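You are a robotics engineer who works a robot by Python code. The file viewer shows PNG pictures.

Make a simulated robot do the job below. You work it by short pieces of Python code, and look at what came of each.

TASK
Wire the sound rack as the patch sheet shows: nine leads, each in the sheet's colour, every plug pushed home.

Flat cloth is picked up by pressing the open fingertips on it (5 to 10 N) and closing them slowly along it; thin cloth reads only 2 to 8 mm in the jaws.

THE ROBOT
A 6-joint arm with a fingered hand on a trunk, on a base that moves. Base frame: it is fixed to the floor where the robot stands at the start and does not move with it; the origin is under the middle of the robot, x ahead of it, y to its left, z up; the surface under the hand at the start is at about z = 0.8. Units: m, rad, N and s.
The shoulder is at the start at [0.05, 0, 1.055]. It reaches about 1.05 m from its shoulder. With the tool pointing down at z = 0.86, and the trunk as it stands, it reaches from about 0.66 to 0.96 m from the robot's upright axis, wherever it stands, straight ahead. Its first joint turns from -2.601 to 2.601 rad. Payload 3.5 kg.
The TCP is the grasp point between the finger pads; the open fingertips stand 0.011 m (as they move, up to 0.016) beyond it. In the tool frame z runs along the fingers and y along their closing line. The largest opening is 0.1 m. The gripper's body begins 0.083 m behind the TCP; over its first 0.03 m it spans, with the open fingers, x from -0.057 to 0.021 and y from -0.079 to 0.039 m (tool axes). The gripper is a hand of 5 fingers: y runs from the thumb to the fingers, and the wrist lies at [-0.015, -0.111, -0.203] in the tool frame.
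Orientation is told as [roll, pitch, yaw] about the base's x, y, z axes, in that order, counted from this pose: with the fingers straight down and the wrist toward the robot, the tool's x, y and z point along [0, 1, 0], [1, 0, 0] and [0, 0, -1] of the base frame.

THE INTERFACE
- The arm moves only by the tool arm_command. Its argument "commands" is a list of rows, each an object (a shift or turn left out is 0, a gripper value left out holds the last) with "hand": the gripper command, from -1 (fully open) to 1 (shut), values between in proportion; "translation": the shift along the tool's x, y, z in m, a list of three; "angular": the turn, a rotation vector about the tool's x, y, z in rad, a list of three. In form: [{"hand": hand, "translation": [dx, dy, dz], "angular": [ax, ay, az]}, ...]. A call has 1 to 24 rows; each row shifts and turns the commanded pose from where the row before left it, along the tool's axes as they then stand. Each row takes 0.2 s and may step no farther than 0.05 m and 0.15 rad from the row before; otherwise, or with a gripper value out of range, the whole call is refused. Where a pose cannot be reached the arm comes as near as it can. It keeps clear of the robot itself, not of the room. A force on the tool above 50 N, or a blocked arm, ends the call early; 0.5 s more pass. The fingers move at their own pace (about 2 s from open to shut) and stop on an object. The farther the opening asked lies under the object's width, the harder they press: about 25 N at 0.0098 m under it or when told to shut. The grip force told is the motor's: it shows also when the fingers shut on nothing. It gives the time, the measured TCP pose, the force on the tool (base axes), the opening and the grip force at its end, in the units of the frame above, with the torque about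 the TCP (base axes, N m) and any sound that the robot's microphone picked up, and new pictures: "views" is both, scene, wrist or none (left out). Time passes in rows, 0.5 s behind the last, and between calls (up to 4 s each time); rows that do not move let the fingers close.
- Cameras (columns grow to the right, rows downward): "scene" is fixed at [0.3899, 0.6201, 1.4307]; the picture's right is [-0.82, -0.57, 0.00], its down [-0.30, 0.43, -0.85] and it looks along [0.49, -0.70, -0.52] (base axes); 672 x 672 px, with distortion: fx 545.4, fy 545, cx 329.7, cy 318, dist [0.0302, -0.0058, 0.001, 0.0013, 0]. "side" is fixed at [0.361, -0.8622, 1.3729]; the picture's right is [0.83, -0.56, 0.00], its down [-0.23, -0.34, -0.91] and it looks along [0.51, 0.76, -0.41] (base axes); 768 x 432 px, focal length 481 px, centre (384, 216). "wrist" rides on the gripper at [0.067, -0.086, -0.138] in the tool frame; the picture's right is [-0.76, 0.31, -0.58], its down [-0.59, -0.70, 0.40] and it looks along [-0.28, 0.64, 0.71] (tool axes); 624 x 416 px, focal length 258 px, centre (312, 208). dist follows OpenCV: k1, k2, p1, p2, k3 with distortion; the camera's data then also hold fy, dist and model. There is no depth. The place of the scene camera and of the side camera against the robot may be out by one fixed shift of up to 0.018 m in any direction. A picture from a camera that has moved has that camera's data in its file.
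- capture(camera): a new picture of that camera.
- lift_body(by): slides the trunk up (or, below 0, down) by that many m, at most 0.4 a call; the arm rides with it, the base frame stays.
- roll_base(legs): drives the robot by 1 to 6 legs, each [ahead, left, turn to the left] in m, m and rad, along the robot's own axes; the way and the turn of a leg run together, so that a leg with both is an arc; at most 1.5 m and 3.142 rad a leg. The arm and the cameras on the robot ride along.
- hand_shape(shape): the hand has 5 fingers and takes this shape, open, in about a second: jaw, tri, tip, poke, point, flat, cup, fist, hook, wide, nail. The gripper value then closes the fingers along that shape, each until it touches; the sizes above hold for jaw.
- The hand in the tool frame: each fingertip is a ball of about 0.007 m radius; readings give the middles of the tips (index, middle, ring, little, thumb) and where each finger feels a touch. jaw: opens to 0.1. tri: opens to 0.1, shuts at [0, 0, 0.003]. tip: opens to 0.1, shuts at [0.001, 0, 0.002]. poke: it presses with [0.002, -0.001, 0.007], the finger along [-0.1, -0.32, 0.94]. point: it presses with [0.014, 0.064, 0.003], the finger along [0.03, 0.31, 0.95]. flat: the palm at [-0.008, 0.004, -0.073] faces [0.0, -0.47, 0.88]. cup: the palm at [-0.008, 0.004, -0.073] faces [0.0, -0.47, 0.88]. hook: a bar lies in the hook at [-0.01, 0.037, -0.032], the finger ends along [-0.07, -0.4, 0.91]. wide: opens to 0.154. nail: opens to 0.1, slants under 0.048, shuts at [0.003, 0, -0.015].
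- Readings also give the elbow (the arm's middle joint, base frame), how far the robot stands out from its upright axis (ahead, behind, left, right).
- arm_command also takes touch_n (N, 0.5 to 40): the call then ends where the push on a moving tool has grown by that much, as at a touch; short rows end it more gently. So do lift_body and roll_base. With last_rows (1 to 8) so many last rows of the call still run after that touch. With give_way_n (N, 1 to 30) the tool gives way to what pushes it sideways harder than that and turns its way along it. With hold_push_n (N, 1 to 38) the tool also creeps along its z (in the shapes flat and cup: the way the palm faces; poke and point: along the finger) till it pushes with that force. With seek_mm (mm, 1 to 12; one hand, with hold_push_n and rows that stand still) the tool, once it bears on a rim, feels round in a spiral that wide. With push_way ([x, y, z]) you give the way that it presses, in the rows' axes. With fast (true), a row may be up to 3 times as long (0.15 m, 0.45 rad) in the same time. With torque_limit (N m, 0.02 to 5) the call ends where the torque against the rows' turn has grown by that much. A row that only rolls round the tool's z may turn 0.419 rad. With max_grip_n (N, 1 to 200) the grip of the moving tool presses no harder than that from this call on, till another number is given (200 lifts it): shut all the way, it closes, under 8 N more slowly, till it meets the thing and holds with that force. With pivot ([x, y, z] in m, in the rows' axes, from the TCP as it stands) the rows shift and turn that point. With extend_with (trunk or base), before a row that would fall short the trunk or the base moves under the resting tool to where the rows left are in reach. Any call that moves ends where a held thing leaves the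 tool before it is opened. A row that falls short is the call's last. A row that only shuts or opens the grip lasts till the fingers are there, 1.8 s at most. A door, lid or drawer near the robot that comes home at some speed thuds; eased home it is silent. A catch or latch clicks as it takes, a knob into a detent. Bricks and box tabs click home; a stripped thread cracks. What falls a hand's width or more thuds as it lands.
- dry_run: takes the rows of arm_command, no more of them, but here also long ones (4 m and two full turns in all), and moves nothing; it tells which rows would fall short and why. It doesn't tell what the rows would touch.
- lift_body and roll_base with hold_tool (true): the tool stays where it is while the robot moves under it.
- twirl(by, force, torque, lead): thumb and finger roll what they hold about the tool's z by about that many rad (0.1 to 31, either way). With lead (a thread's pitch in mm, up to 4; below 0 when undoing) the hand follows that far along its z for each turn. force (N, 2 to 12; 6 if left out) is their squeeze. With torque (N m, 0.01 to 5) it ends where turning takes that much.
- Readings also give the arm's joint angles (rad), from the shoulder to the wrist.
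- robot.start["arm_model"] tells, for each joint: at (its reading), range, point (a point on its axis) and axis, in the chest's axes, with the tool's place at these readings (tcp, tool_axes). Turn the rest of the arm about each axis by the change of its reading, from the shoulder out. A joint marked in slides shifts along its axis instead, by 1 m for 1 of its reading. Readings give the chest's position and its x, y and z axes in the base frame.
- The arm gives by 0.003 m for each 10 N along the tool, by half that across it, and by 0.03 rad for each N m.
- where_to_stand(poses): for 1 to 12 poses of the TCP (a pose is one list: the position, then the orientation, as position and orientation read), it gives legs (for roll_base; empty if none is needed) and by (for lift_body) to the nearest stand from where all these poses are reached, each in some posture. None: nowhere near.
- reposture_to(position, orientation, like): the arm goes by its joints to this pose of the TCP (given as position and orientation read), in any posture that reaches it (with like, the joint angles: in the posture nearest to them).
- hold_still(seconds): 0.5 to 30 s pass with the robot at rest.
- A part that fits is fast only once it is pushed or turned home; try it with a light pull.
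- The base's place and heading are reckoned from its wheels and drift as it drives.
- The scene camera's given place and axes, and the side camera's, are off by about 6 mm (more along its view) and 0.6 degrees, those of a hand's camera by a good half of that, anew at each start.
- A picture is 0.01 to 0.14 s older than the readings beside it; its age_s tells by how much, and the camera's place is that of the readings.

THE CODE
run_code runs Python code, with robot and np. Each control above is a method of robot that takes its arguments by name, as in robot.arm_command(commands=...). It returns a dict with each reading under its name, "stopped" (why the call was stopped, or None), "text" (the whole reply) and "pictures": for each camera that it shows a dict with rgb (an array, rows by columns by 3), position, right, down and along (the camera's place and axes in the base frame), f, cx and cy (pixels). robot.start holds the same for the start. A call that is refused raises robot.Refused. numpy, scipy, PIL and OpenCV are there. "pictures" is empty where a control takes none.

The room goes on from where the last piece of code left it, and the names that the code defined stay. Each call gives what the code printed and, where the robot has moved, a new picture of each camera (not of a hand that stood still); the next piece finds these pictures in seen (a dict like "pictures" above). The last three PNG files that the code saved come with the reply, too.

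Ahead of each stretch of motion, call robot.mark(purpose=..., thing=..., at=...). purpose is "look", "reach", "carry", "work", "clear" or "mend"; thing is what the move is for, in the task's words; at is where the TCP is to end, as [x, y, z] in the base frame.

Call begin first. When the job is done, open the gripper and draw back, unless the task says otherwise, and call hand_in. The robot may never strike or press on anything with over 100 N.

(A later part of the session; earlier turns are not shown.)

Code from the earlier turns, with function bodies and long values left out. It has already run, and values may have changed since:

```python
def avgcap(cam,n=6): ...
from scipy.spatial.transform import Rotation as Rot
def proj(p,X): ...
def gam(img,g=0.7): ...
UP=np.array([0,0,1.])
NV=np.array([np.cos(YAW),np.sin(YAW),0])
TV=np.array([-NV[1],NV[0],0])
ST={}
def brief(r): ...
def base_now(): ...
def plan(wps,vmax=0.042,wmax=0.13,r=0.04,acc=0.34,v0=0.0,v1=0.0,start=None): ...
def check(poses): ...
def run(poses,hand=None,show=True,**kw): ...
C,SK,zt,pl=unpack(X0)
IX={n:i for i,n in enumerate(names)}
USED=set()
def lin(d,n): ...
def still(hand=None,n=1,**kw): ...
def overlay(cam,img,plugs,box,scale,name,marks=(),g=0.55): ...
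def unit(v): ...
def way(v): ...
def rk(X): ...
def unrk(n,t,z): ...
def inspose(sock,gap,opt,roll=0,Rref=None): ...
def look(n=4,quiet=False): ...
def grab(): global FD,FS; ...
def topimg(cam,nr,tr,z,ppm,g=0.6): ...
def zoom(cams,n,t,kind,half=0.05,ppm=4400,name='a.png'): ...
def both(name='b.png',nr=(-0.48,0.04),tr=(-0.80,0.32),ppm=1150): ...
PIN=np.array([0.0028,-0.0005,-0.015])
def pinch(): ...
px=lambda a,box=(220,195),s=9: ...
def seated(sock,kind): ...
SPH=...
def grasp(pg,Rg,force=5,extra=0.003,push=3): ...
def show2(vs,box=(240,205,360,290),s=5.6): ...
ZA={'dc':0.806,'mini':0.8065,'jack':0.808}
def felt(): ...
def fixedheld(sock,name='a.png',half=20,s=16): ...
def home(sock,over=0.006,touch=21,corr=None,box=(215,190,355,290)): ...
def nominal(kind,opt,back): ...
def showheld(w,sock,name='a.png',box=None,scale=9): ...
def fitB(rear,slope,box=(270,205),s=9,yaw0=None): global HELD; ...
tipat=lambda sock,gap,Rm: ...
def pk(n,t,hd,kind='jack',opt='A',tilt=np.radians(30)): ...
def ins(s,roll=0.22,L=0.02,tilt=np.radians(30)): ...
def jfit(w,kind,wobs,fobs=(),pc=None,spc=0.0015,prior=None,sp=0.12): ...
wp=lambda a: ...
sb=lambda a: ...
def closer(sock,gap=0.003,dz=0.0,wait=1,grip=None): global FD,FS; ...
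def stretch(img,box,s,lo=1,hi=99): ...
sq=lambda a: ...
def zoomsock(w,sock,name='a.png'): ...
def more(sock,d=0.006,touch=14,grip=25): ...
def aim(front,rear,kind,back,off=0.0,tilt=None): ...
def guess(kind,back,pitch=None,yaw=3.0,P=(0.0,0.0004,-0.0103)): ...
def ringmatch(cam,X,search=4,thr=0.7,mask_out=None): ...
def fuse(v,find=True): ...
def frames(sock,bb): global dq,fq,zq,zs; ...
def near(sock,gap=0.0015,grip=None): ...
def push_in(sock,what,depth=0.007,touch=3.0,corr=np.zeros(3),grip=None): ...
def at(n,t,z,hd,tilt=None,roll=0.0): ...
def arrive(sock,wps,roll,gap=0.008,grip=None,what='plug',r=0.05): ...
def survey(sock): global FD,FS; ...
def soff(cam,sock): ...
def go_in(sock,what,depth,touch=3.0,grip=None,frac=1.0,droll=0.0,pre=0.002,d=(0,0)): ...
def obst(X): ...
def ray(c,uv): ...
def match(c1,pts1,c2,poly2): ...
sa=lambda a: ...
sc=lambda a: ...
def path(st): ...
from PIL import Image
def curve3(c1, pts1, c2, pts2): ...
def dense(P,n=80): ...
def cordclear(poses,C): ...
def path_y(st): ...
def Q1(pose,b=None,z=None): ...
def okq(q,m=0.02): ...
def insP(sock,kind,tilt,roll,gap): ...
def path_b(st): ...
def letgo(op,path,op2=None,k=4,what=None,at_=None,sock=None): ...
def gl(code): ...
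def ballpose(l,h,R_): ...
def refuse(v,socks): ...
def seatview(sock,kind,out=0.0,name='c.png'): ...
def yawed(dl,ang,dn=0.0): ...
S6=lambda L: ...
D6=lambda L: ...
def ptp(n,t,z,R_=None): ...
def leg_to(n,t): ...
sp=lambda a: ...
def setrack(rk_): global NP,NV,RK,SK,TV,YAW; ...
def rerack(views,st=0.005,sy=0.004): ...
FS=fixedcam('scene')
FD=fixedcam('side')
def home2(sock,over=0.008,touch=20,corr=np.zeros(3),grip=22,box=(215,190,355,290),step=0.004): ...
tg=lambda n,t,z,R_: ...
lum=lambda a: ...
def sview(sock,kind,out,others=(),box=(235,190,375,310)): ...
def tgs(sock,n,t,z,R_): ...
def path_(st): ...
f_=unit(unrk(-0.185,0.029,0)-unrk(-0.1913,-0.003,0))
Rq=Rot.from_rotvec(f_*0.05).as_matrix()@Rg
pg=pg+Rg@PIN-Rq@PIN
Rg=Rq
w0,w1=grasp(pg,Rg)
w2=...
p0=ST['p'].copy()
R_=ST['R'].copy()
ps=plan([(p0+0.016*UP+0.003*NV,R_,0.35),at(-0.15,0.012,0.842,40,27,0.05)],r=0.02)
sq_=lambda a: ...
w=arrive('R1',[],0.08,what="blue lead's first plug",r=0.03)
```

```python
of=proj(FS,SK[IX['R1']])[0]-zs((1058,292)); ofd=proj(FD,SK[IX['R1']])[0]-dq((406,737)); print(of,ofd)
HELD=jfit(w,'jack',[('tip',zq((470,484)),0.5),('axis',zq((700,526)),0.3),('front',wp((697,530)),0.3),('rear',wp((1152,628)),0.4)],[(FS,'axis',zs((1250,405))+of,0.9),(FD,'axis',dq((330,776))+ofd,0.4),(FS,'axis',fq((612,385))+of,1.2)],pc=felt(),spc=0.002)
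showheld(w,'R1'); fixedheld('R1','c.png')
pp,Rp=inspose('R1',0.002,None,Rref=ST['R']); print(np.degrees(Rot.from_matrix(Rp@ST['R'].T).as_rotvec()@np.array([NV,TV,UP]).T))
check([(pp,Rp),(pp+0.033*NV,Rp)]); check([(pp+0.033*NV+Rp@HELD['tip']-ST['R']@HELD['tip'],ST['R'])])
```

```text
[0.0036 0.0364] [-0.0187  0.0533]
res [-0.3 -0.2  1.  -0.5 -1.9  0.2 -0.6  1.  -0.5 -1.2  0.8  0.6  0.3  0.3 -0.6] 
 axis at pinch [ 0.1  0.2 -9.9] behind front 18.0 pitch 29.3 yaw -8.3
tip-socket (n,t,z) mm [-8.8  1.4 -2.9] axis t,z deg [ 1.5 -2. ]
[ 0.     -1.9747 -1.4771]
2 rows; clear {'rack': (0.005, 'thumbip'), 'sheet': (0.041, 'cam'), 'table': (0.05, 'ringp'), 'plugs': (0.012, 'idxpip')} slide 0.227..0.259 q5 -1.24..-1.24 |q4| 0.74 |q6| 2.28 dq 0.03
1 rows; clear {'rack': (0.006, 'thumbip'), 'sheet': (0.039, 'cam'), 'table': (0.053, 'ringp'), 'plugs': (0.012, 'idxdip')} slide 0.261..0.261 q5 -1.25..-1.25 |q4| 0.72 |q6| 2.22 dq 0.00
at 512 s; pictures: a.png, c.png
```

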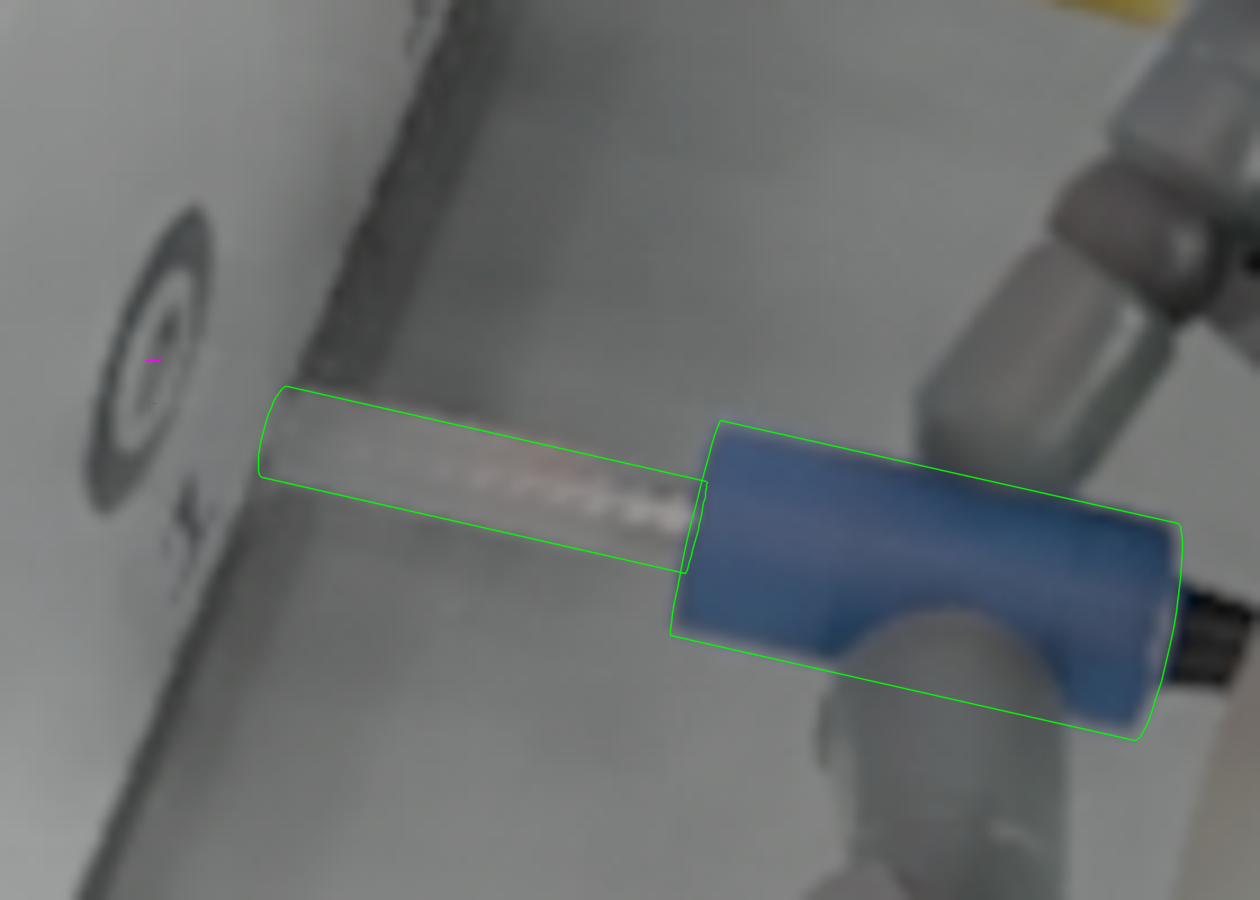

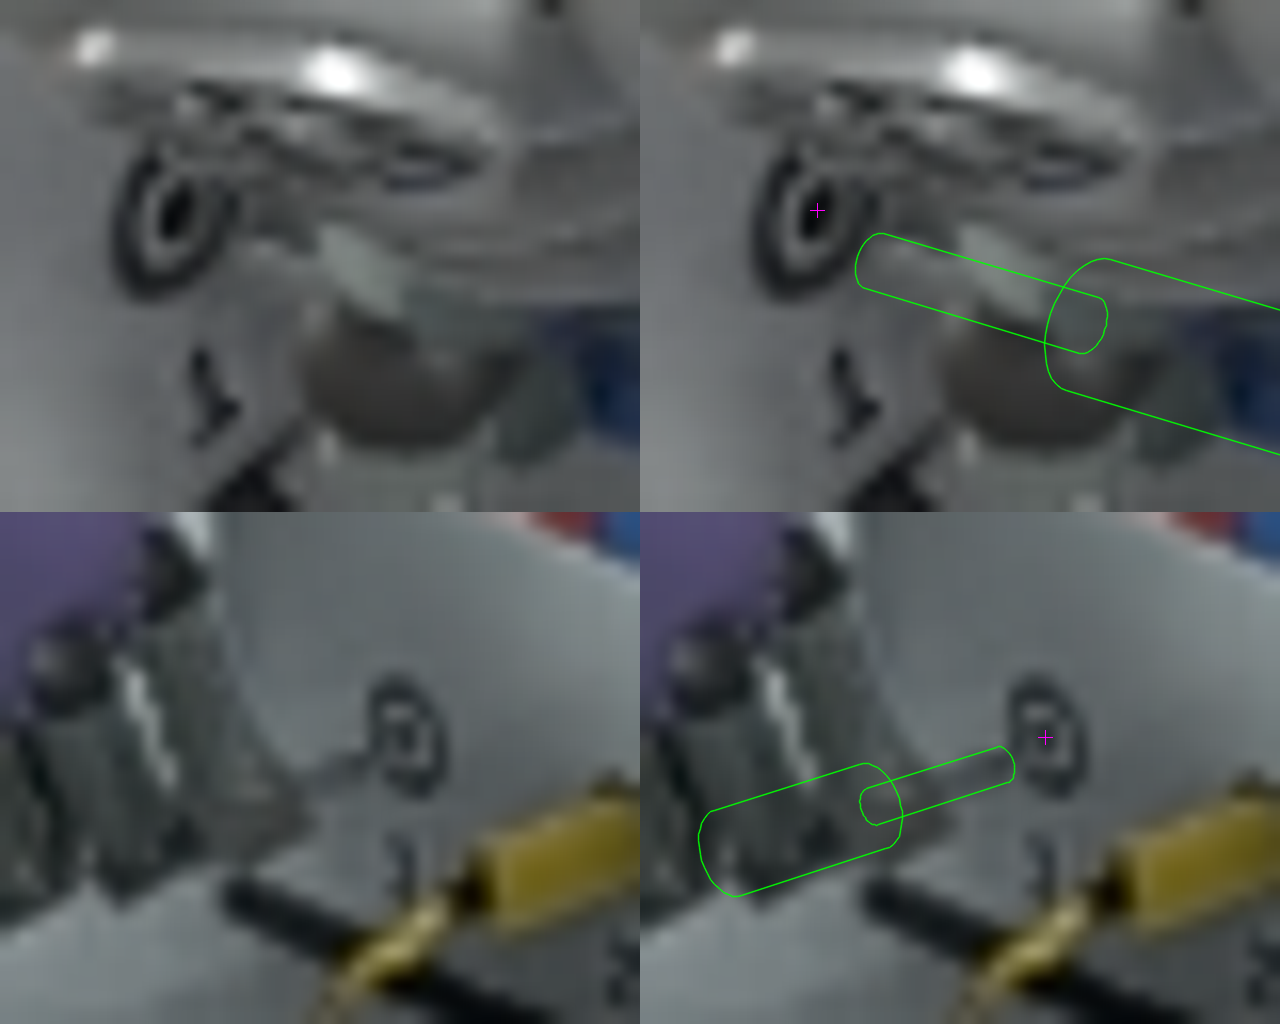

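```python
w,e,r=go_in('R1',"blue lead's plug into RECORDER 1",0.022,4.0,d=(0,-0.0003))
FS['rgb']=avgcap('scene',16)['rgb']; FD['rgb']=avgcap('side',16)['rgb']; fixedheld('R1','c.png')
```

```text
11 rows; clear {'rack': (0.003, 'thumbip'), 'sheet': (0.04, 'cam'), 'table': (0.049, 'ringp'), 'plugs': (0.012, 'idxdip')} slide 0.224..0.262 q5 -1.24..-1.24 |q4| 0.74 |q6| 2.28 dq 0.02
time: 514.2 | position: [1.0203, 0.1187, 0.8411] | orientation: [0.495, 0.091, -1.599] | contact_force: [3.0, 0.5, 0.2] | wrist_torque: [-0.04, 0.03, 0.0] | opening: 0.0061 | finger_force: 7.6 | fingertips: [[0.0044, 0.01, -0.0162], [-0.0079, -0.0163, -0.0485], [-0.0235, -0.019, -0.0552], [-0.0319, -0.0176, -0.0623], [0.0001, -0.0138, -0.014]] | touch: [[0.0018, 0.0058, -0.0137], -, -, -, [0.0014, -0.0086, -0.012]] | joint angles: [-0.305, 1.388, 0.0, 0.239, -0.728, -1.237, 2.272] | joints allow a turn about the tool's z of: [1.047, -1.396] | stopped in row 9: the force on the tool changed by as much as was asked; the commanded pose now lies on the row's line, as far along as the tool got
   off target mm [-10.1  -0.5  -1.5] rad [0.008 0.004 0.001]
look: socks ['HERO', 'R3'] d [ 0.1 -0.2  0.9 -2.1  0.3  0.3] res [0.03 0.13]
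entered [12.1  0.4 -1. ]
tip-socket (n,t,z) mm [12.1  0.4 -1. ] axis t,z deg [ 0.1 -0.2]
at 514 s; pictures: scene, wrist, side, a.png, c.png
```

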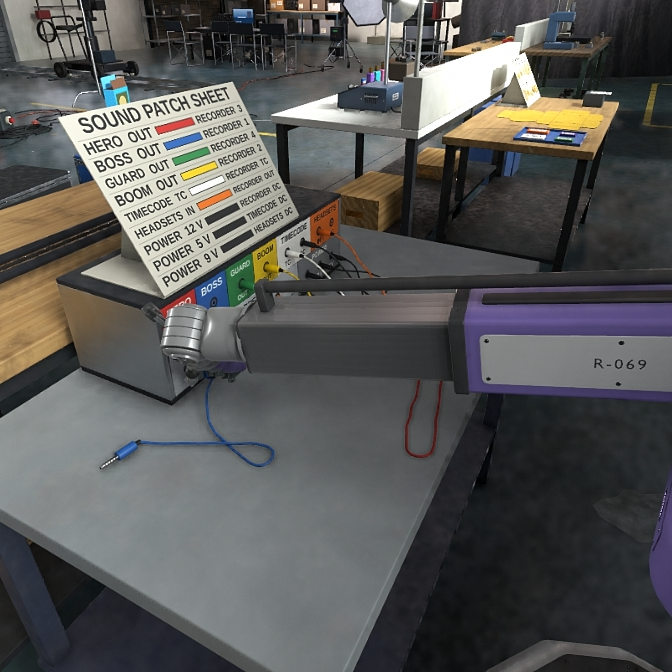

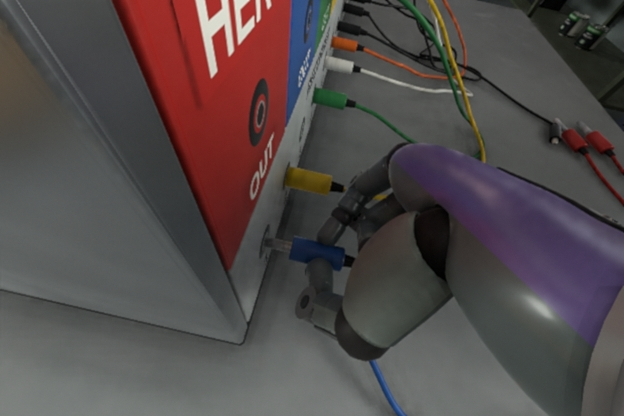

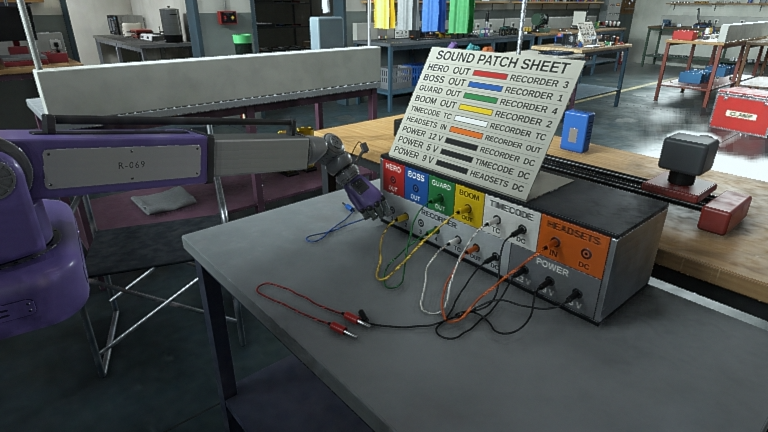

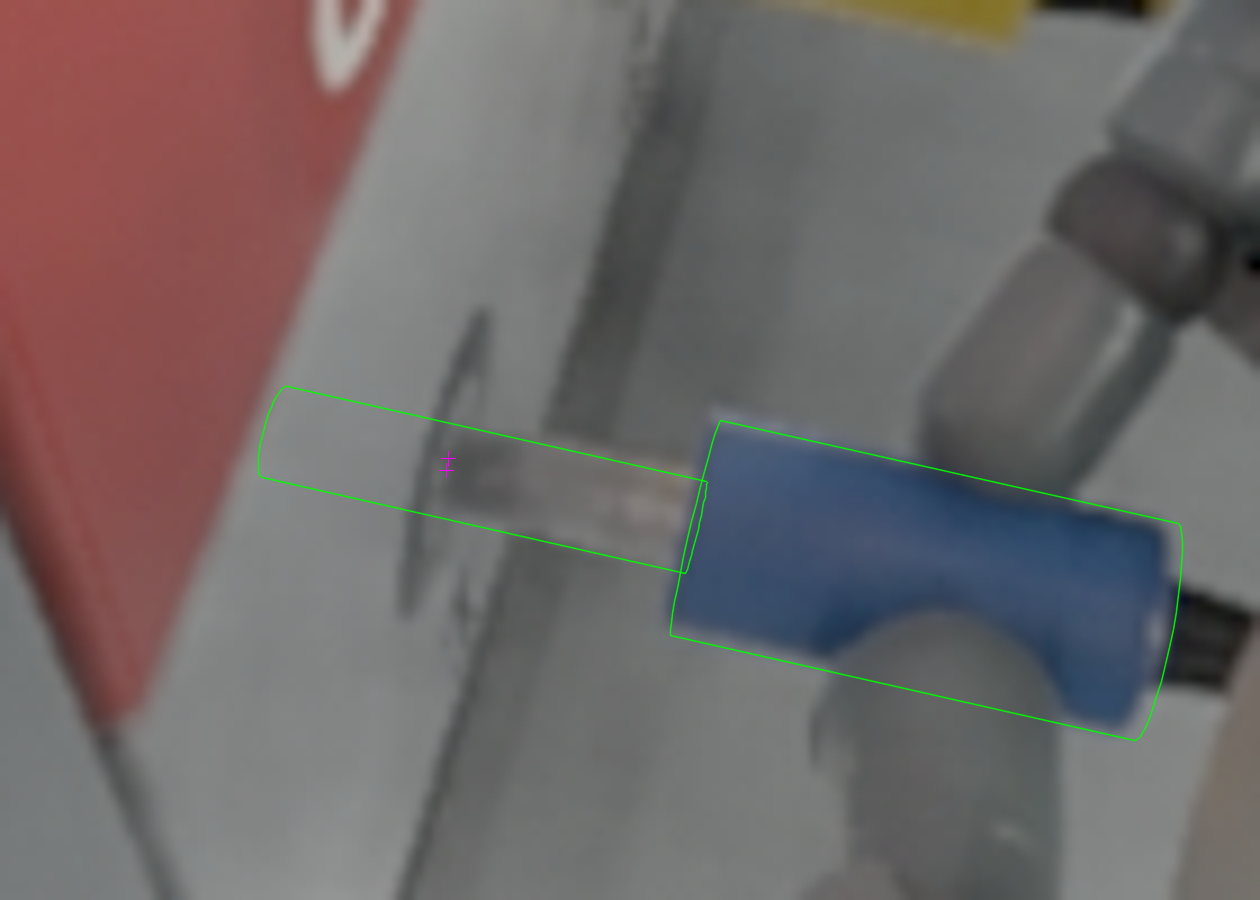

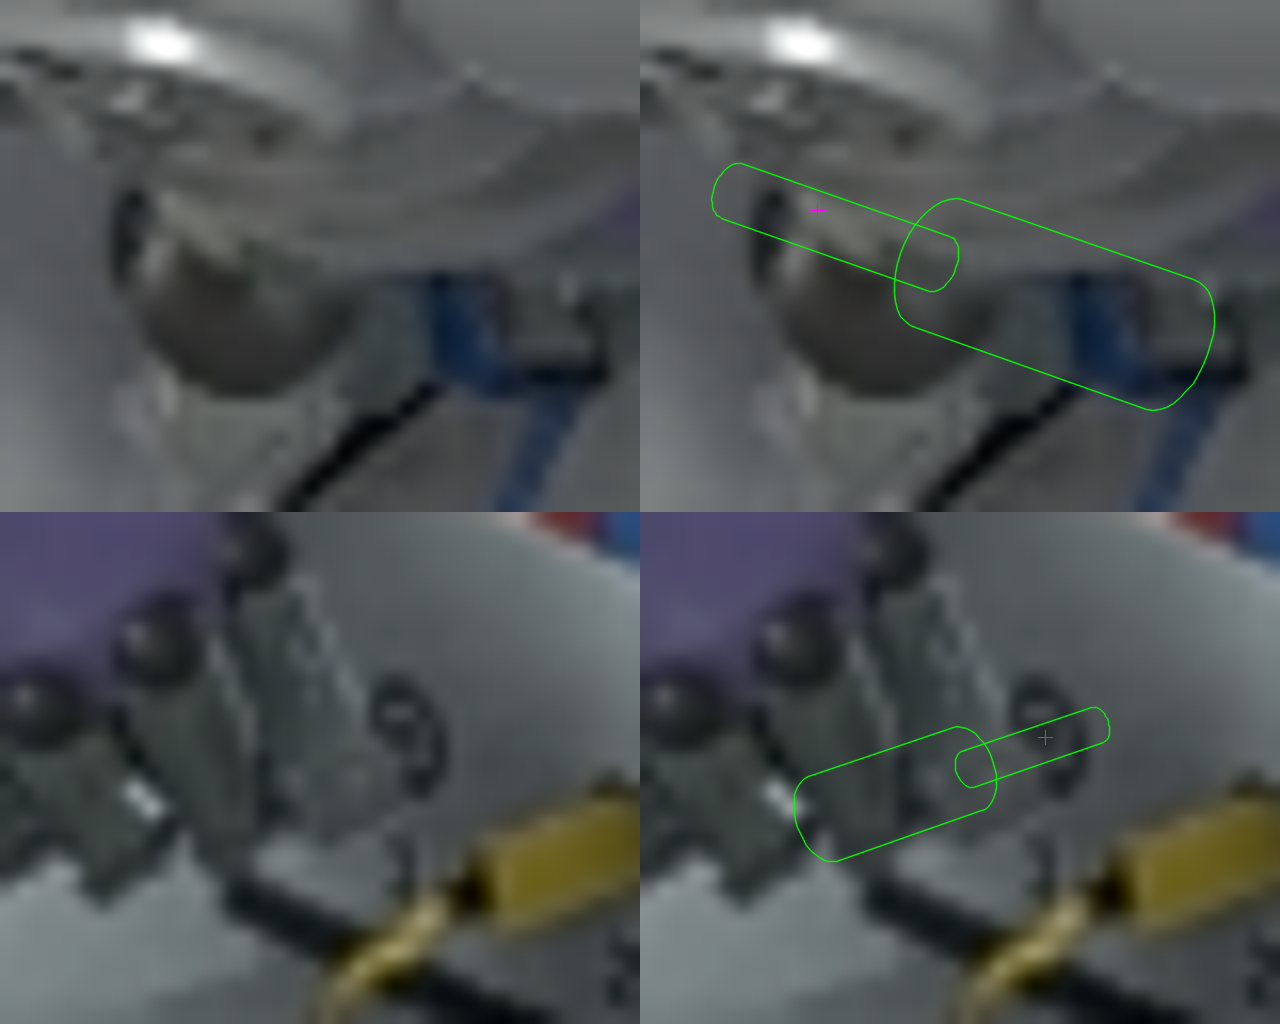

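```python
w,r=home2('R1',over=0.007,touch=21,corr=0.0006*TV+0.0005*UP,grip=24,box=(235,190,375,290),step=0.0045)
```

```text
time: 516.0 | position: [1.0377, 0.1208, 0.841] | orientation: [0.496, 0.088, -1.601] | contact_force: [-11.0, -0.2, 1.5] | wrist_torque: [0.01, -0.1, -0.03] | opening: 0.005 | finger_force: 24.3 | fingertips: [[0.0046, 0.0086, -0.0169], [-0.0079, -0.0163, -0.0485], [-0.0235, -0.019, -0.0552], [-0.0324, -0.0168, -0.0619], [-0.004, -0.0117, -0.014]] | touch: [[0.0013, 0.007, -0.0103], -, -, -, [-0.0011, -0.0071, -0.0109]] | joint angles: [-0.3, 1.393, 0.0, 0.258, -0.726, -1.241, 2.267] | joints allow a turn about the tool's z of: [1.047, -1.396] | heard: snap
   off target mm [-6.9 -1.1 -1.5] rad [-0.001 -0.001 -0.002]
look: socks [] d [ 0.7  0.4  0.4 -0.2  0.6  0.5] res []
tip-socket [30.3  1.  -1.5]
at 516 s; pictures: scene, wrist, side, a.png
```

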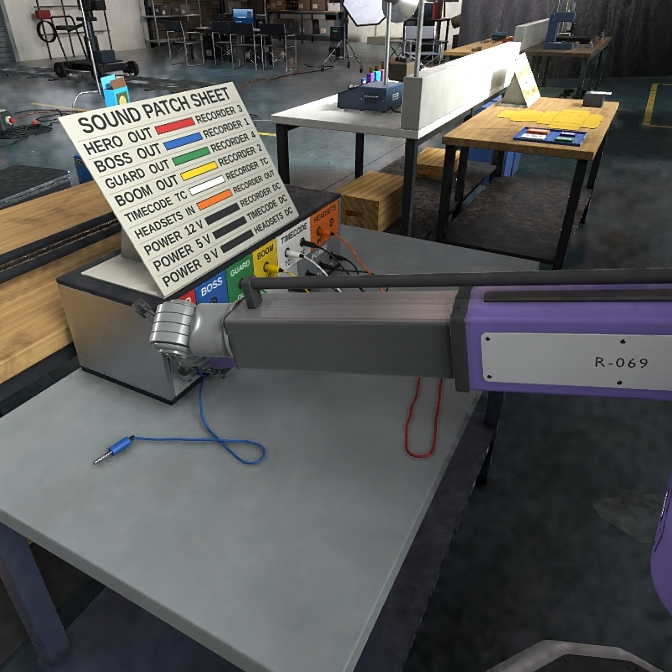

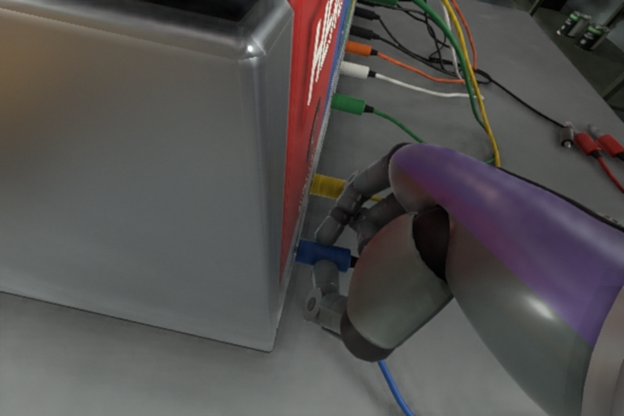

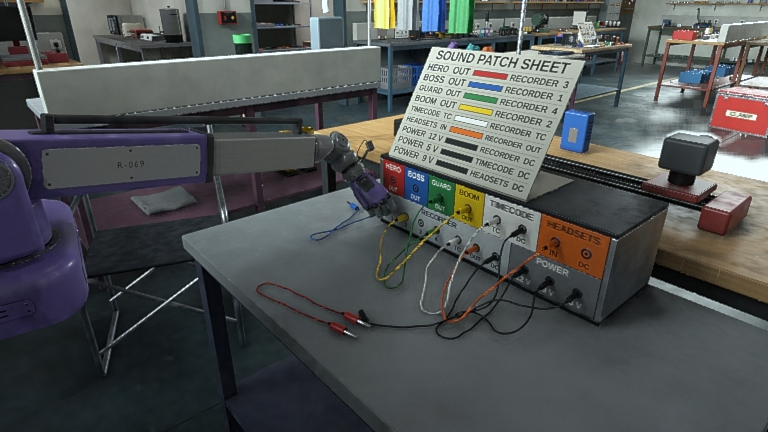

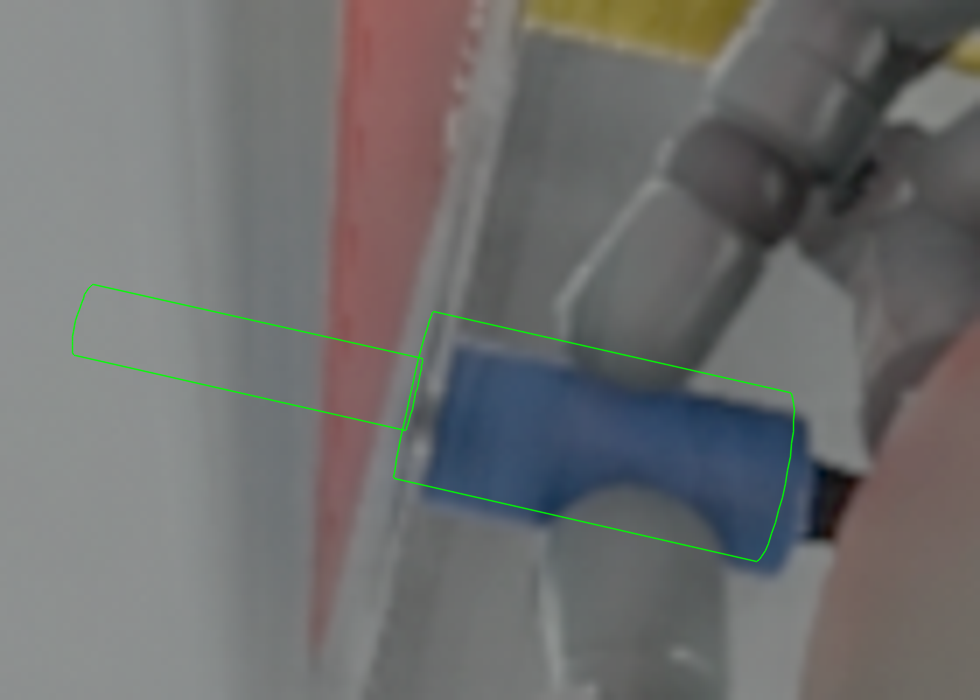

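```python
w=look(24); print(USED)
overlay(w['cam'],w['rgb'],[seated('R1','jack'),seated('R2','jack'),seated('R4','jack')],(270,80,390,290),6,'a.png',g=0.5)
```

```text
look: socks [] d [ 0.4  0.2  0.2 -0.1  0.3  0.2] res []
{'R2', 'R_OUT', 'TC_DC', 'R4', 'R1', 'BOOM', 'P9', 'GUARD', 'R_DC', 'P5', 'HS_IN', 'R_TC', 'TC_TC', 'P12'}
at 516 s; pictures: a.png
```

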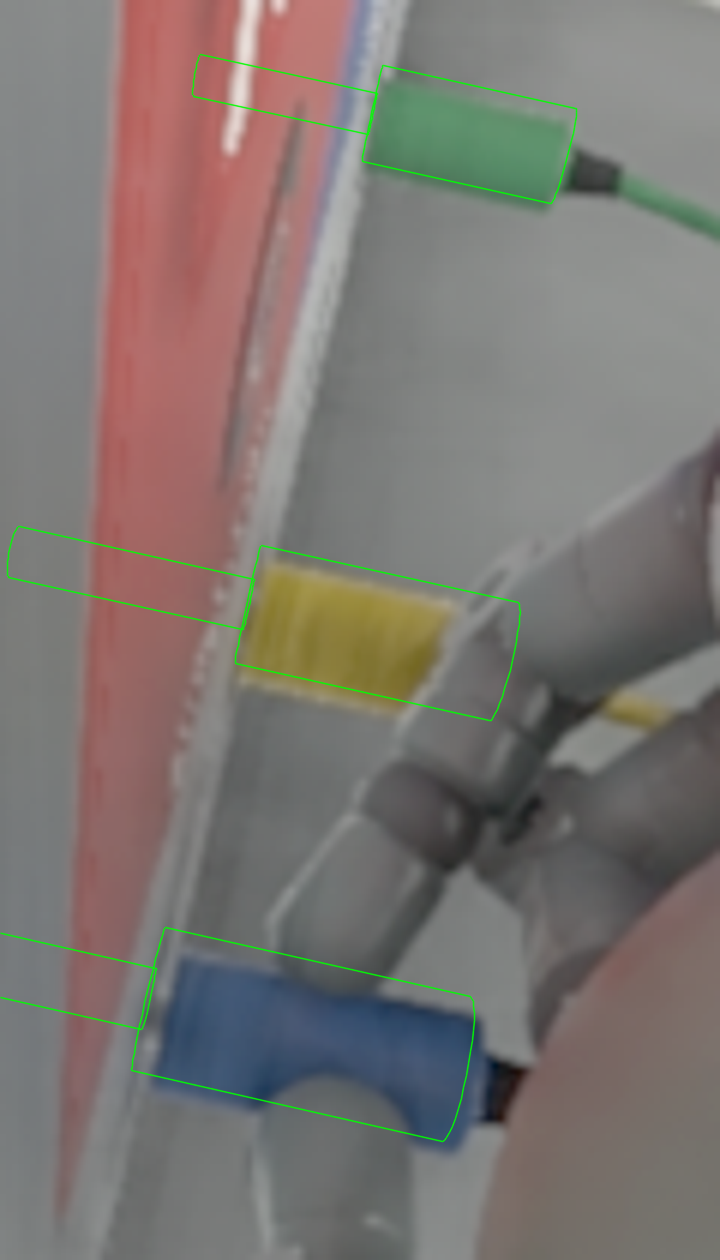

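```python
r=run(lin(NV*0.005-0.001*UP,2),1.0,touch_n=9)
w=look(24)
overlay(w['cam'],w['rgb'],[seated('R1','jack'),seated('R2','jack'),seated('R4','jack')],(270,80,390,290),6,'a.png',g=0.5)
```

```text
time: 517.2 | position: [1.0395, 0.1205, 0.8419] | orientation: [0.499, 0.087, -1.596] | contact_force: [-5.4, -0.2, 2.1] | wrist_torque: [-0.01, -0.06, 0.02] | opening: 0.0049 | finger_force: 23.7 | fingertips: [[0.0046, 0.0086, -0.0169], [-0.0079, -0.0163, -0.0485], [-0.0235, -0.019, -0.0552], [-0.0324, -0.0168, -0.0619], [-0.003, -0.0115, -0.0143]] | touch: [[0.0009, 0.0066, -0.011], -, -, -, [0.0003, -0.0071, -0.0109]] | joint angles: [-0.3, 1.393, 0.0, 0.258, -0.728, -1.239, 2.267] | joints allow a turn about the tool's z of: [1.047, -1.396] | stopped in row 2: the force on the tool changed by as much as was asked; the commanded pose now lies on the row's line, as far along as the tool got
   off target mm [-4.3 -1.5  1.2] rad [-0.001 -0.004  0.004]
look: socks [] d [-0.2  0.6 -0.   0.9  1.6 -0.5] res []
at 517 s; pictures: scene, wrist, side, a.png
```

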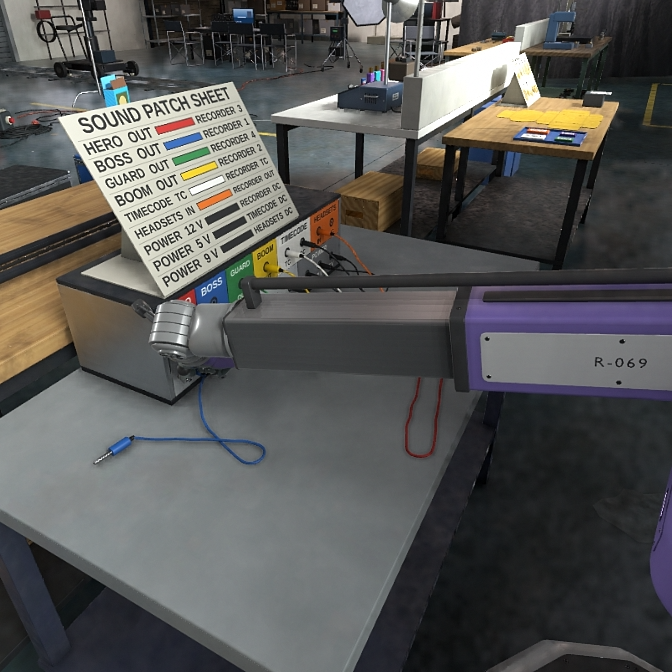

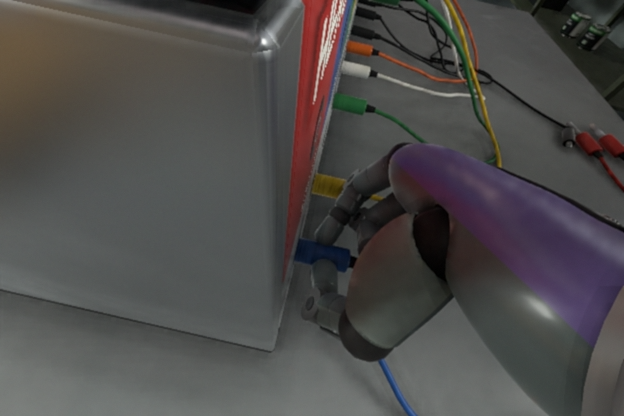

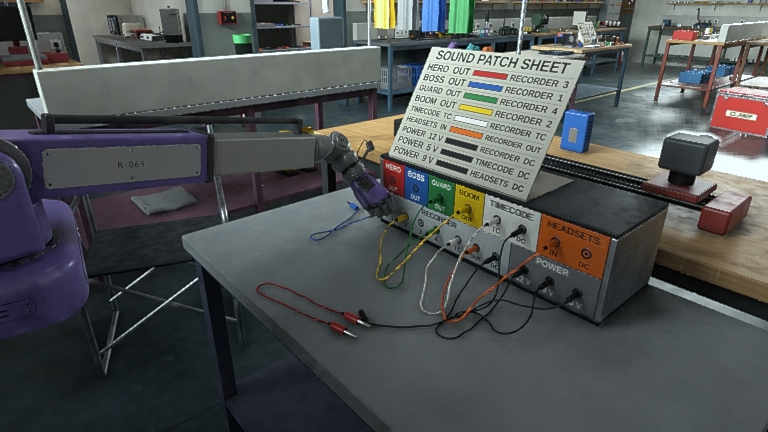

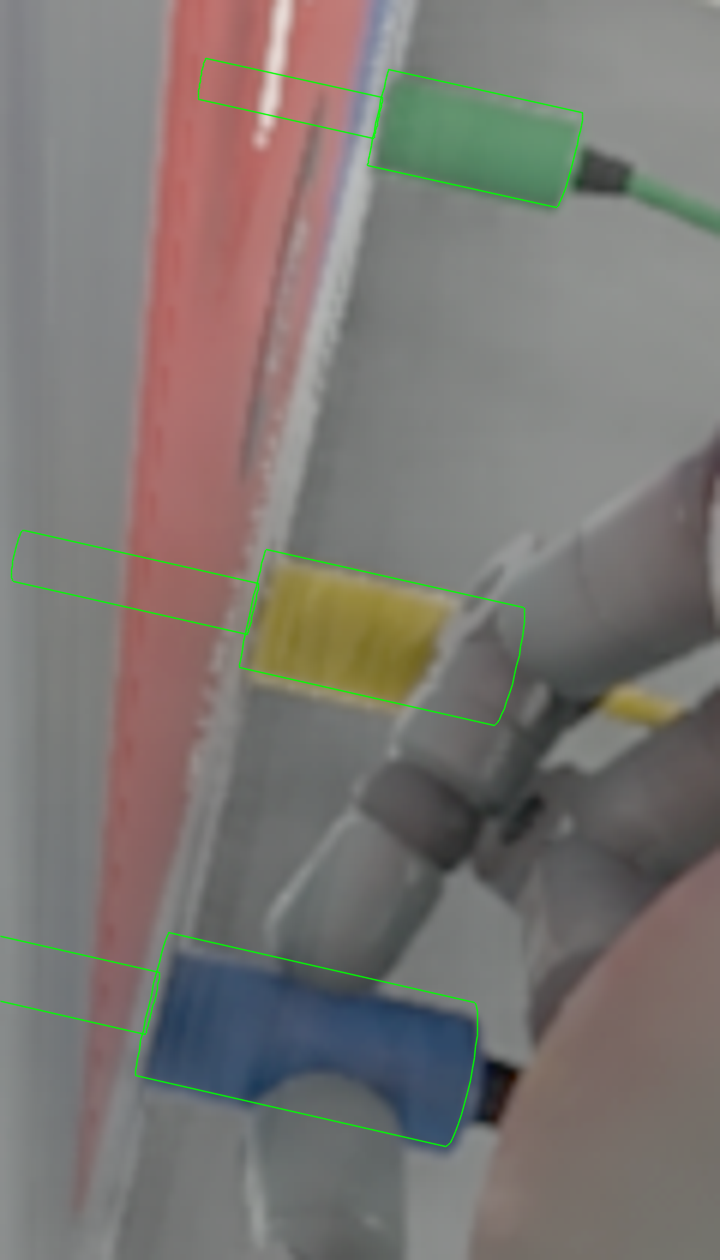

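```python
import inspect
print(SPH); print(PIN, ZA)
grab(); both('b.png'); 
Image.fromarray(np.vstack([topimg(c,(-0.46,-0.2),(-0.45,0.05),0.808,2500,0.75) for c in (FS,FD)])).save('c.png')
brief(robot.hold_still(seconds=0.5)) if False else None
print(ST['opening'] if 'opening' in ST else ST.keys())
```

```text
[((0.07, -0.093, -0.146), 0.018, 'cam'), (array([-0.015, -0.111, -0.203]), 0.06, 'wrist'), ((-0.015, -0.066, -0.143), 0.042, 'flange'), ((0.005, -0.04, -0.09), 0.02, 'thumbbase'), ((-0.04, -0.03, -0.105), 0.02, 'palm'), ((-0.025, -0.017, -0.042), 0.007, 'ringt'), ((-0.0335, -0.016, -0.048), 0.007, 'litt'), ((0.001, -0.043, -0.022), 0.01, 'thumbip'), ((0.003, 0.031, -0.024), 0.007, 'idxdip'), ((0.005, 0.045, -0.042), 0.009, 'idxpip'), ((-0.045, 0.017, -0.049), 0.009, 'litp'), ((-0.028, 0.025, -0.039), 0.009, 'ringp'), ((-0.011, 0.032, -0.035), 0.009, 'midp'), ((-0.003, -0.05, -0.055), 0.013, 'thumbk'), ((0.013, 0.029, -0.078), 0.011, 'idxk'), ((-0.048, 0.02, -0.082), 0.01, 'litk')]
[ 0.0028 -0.0005 -0.015 ] {'dc': 0.806, 'mini': 0.8065, 'jack': 0.808}
0.0049
at 517 s; pictures: b.png, c.png
```

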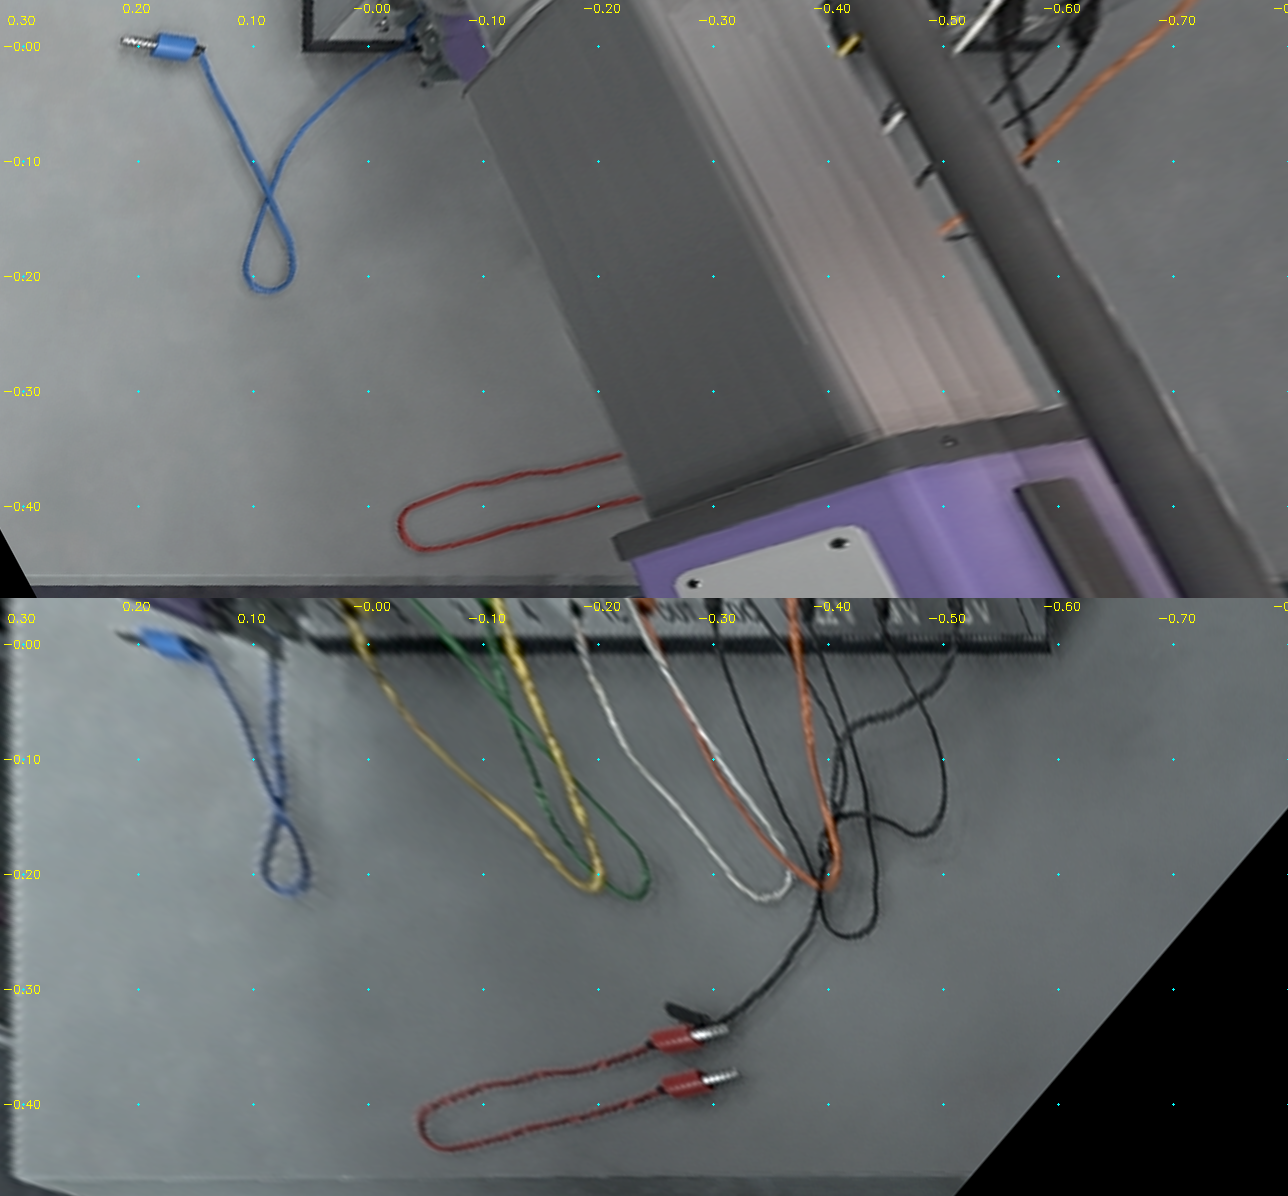

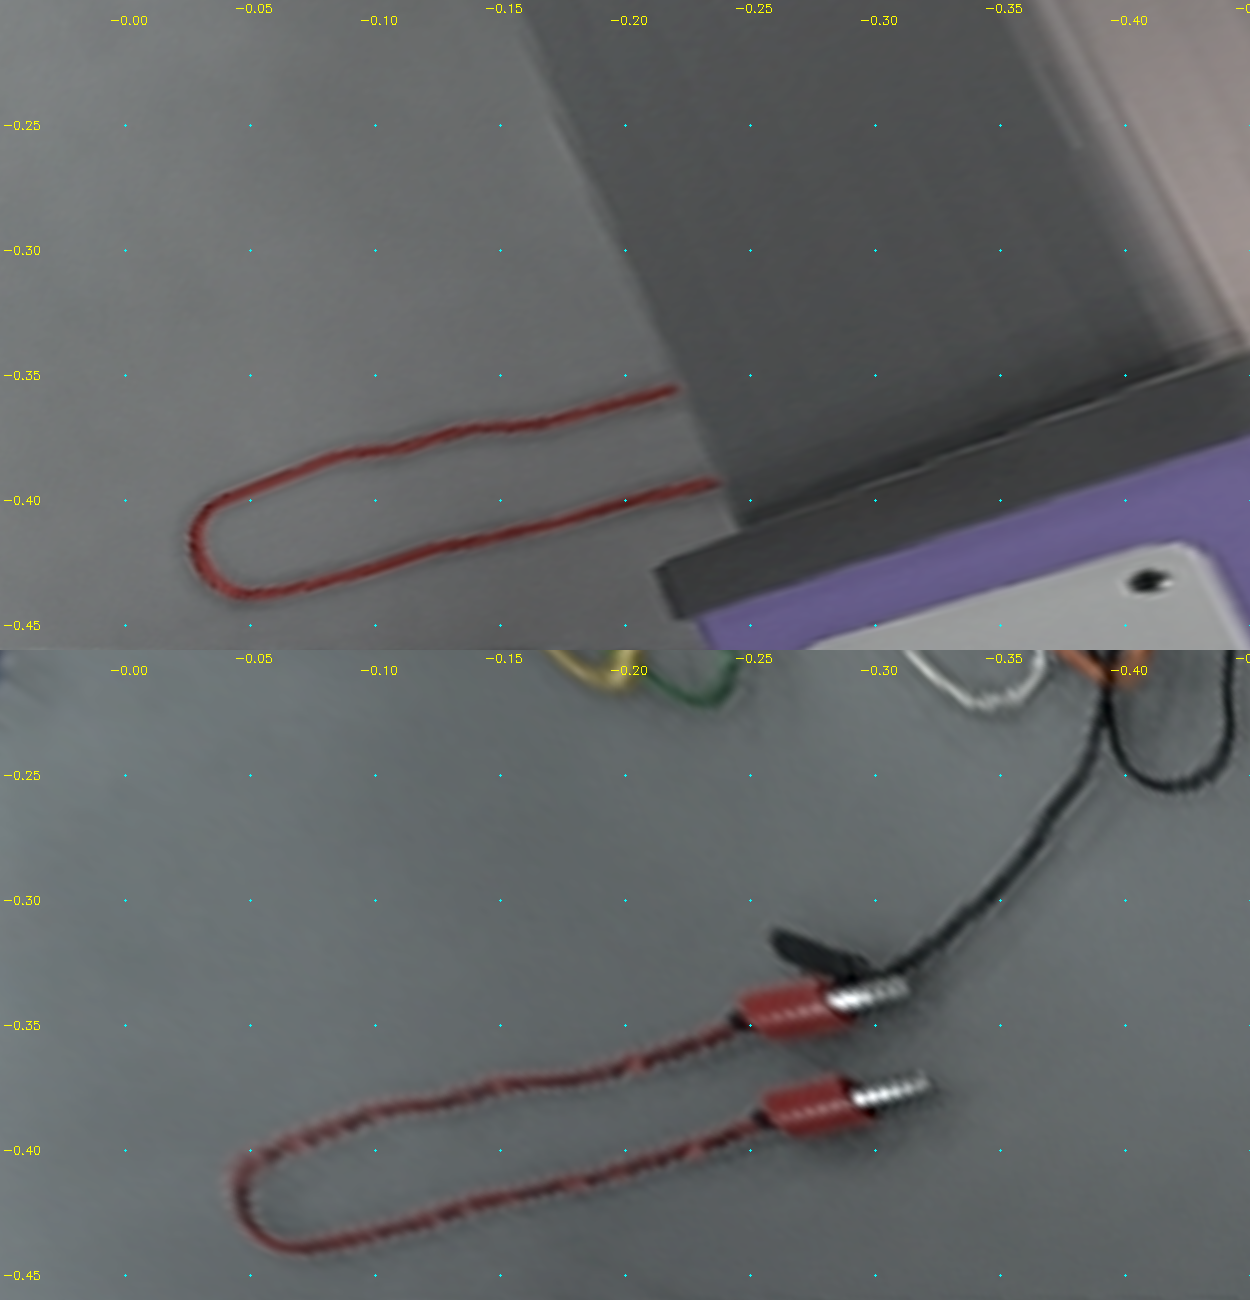

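```python
SKIP='R1'
base,zc=base_now()
fr,rr_=(-0.340,-0.282),(-0.347,-0.251)
pg,Rg=aim(fr,rr_,'jack',0.026,0.0,np.radians(27))
fw=unit(unrk(*fr,0)-unrk(*rr_,0))
ph=pg-0.022*fw+0.020*UP
print(rk(pg+Rg@PIN),Q1((pg,Rg)),Q1((ph,Rg)))
print(rk(pinch()), ST['touch'], ST['contact_force'])
def path_(st):
    p0,R_=st
    return plan([(p0+0.025*UP-0.018*NV,R_,0.45),at(-0.13,-0.02,0.91,-22,27,0.05),at(-0.30,-0.17,0.885,-66,27,0.0),(ph+0.02*UP,Rg,0.8),(ph,Rg,0.4)],r=0.04,start=st)
ps=path_((ST['p'],ST['R'])); Q=check(ps); print(Q.round(2))
```

```text
[-0.3457 -0.2567  0.8085] [ 0.08  1.26  0.    0.13 -0.63 -1.73  2.92] [ 0.05  1.29  0.    0.11 -0.62 -1.77  2.93]
[-0.0163  0.0009  0.8564] [[0.0009, 0.0066, -0.011], None, None, None, [0.0003, -0.0071, -0.0109]] [-5.4, -0.2, 2.1]
16 rows; clear {'rack': (0.011, 'thumbip'), 'sheet': (0.044, 'cam'), 'table': (0.021, 'thumbip'), 'plugs': (0.017, 'idxdip')} slide 0.108..0.253 q5 -1.81..-1.24 |q4| 0.74 |q6| 2.93 dq 0.09
[[-0.3   1.4   0.    0.25 -0.73 -1.24  2.26]
 [-0.3   1.42  0.    0.24 -0.72 -1.26  2.25]
 [-0.31  1.43  0.    0.23 -0.73 -1.3   2.28]
 [-0.32  1.44  0.    0.21 -0.73 -1.38  2.33]
 [-0.32  1.44  0.    0.18 -0.74 -1.46  2.39]
 [-0.3   1.44  0.    0.17 -0.74 -1.54  2.46]
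 [-0.28  1.43  0.    0.15 -0.73 -1.61  2.54]
 [-0.24  1.42  0.    0.14 -0.71 -1.66  2.61]
 [-0.2   1.41  0.    0.13 -0.7  -1.72  2.68]
 [-0.16  1.4   0.    0.12 -0.68 -1.77  2.75]
 [-0.11  1.39  0.    0.12 -0.66 -1.81  2.81]
 [-0.06  1.37  0.    0.11 -0.64 -1.81  2.85]
 [-0.01  1.34  0.    0.11 -0.63 -1.81  2.88]
 [ 0.03  1.32  0.    0.11 -0.62 -1.81  2.92]
 [ 0.05  1.3   0.    0.11 -0.62 -1.78  2.92]
 [ 0.05  1.29  0.    0.11 -0.62 -1.77  2.93]]
at 517 s; pictures: none, as the robot has not moved
```

```python
r=letgo(0.021,path_,what='red lead plug',at_=pg,sock='blue lead plug in R1'); SKIP=None
w=look(4); grab()
cam=w['cam']|{'rgb':gam(w['rgb'])}
zoom([cam,FD],-0.35,-0.265,'jack',0.06,6000,'a.png'); both('b.png'); print(rk(pinch()))
```

```text
16 rows; clear {'rack': (0.011, 'thumbip'), 'sheet': (0.044, 'cam'), 'table': (0.021, 'thumbip'), 'plugs': (0.017, 'idxdip')} slide 0.108..0.253 q5 -1.81..-1.24 |q4| 0.74 |q6| 2.93 dq 0.09
time: 522.6 | position: [0.7308, -0.1588, 0.8149] | orientation: [0.477, 0.003, -2.806] | contact_force: [-0.4, -0.1, -0.6] | wrist_torque: [-0.02, -0.01, -0.02] | opening: 0.0207 | finger_force: 0.0 | fingertips: [[0.0035, 0.0181, -0.014], [-0.0082, -0.012, -0.0325], [-0.0245, -0.0165, -0.0412], [-0.0338, -0.0161, -0.0477], [0.003, -0.0182, -0.0152]] | joint angles: [0.045, 1.286, 0.0, 0.11, -0.616, -1.77, 2.939] | joints allow a turn about the tool's z of: [0.0, -1.396]
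   off target mm [-0.2 -1.6  1. ]
look: socks [] d [-0.6  1.9  0.1  1.8  0.7  0.4] res []
[-0.3513 -0.2349  0.8296]
at 523 s; pictures: scene, wrist, side, a.png, b.png
```

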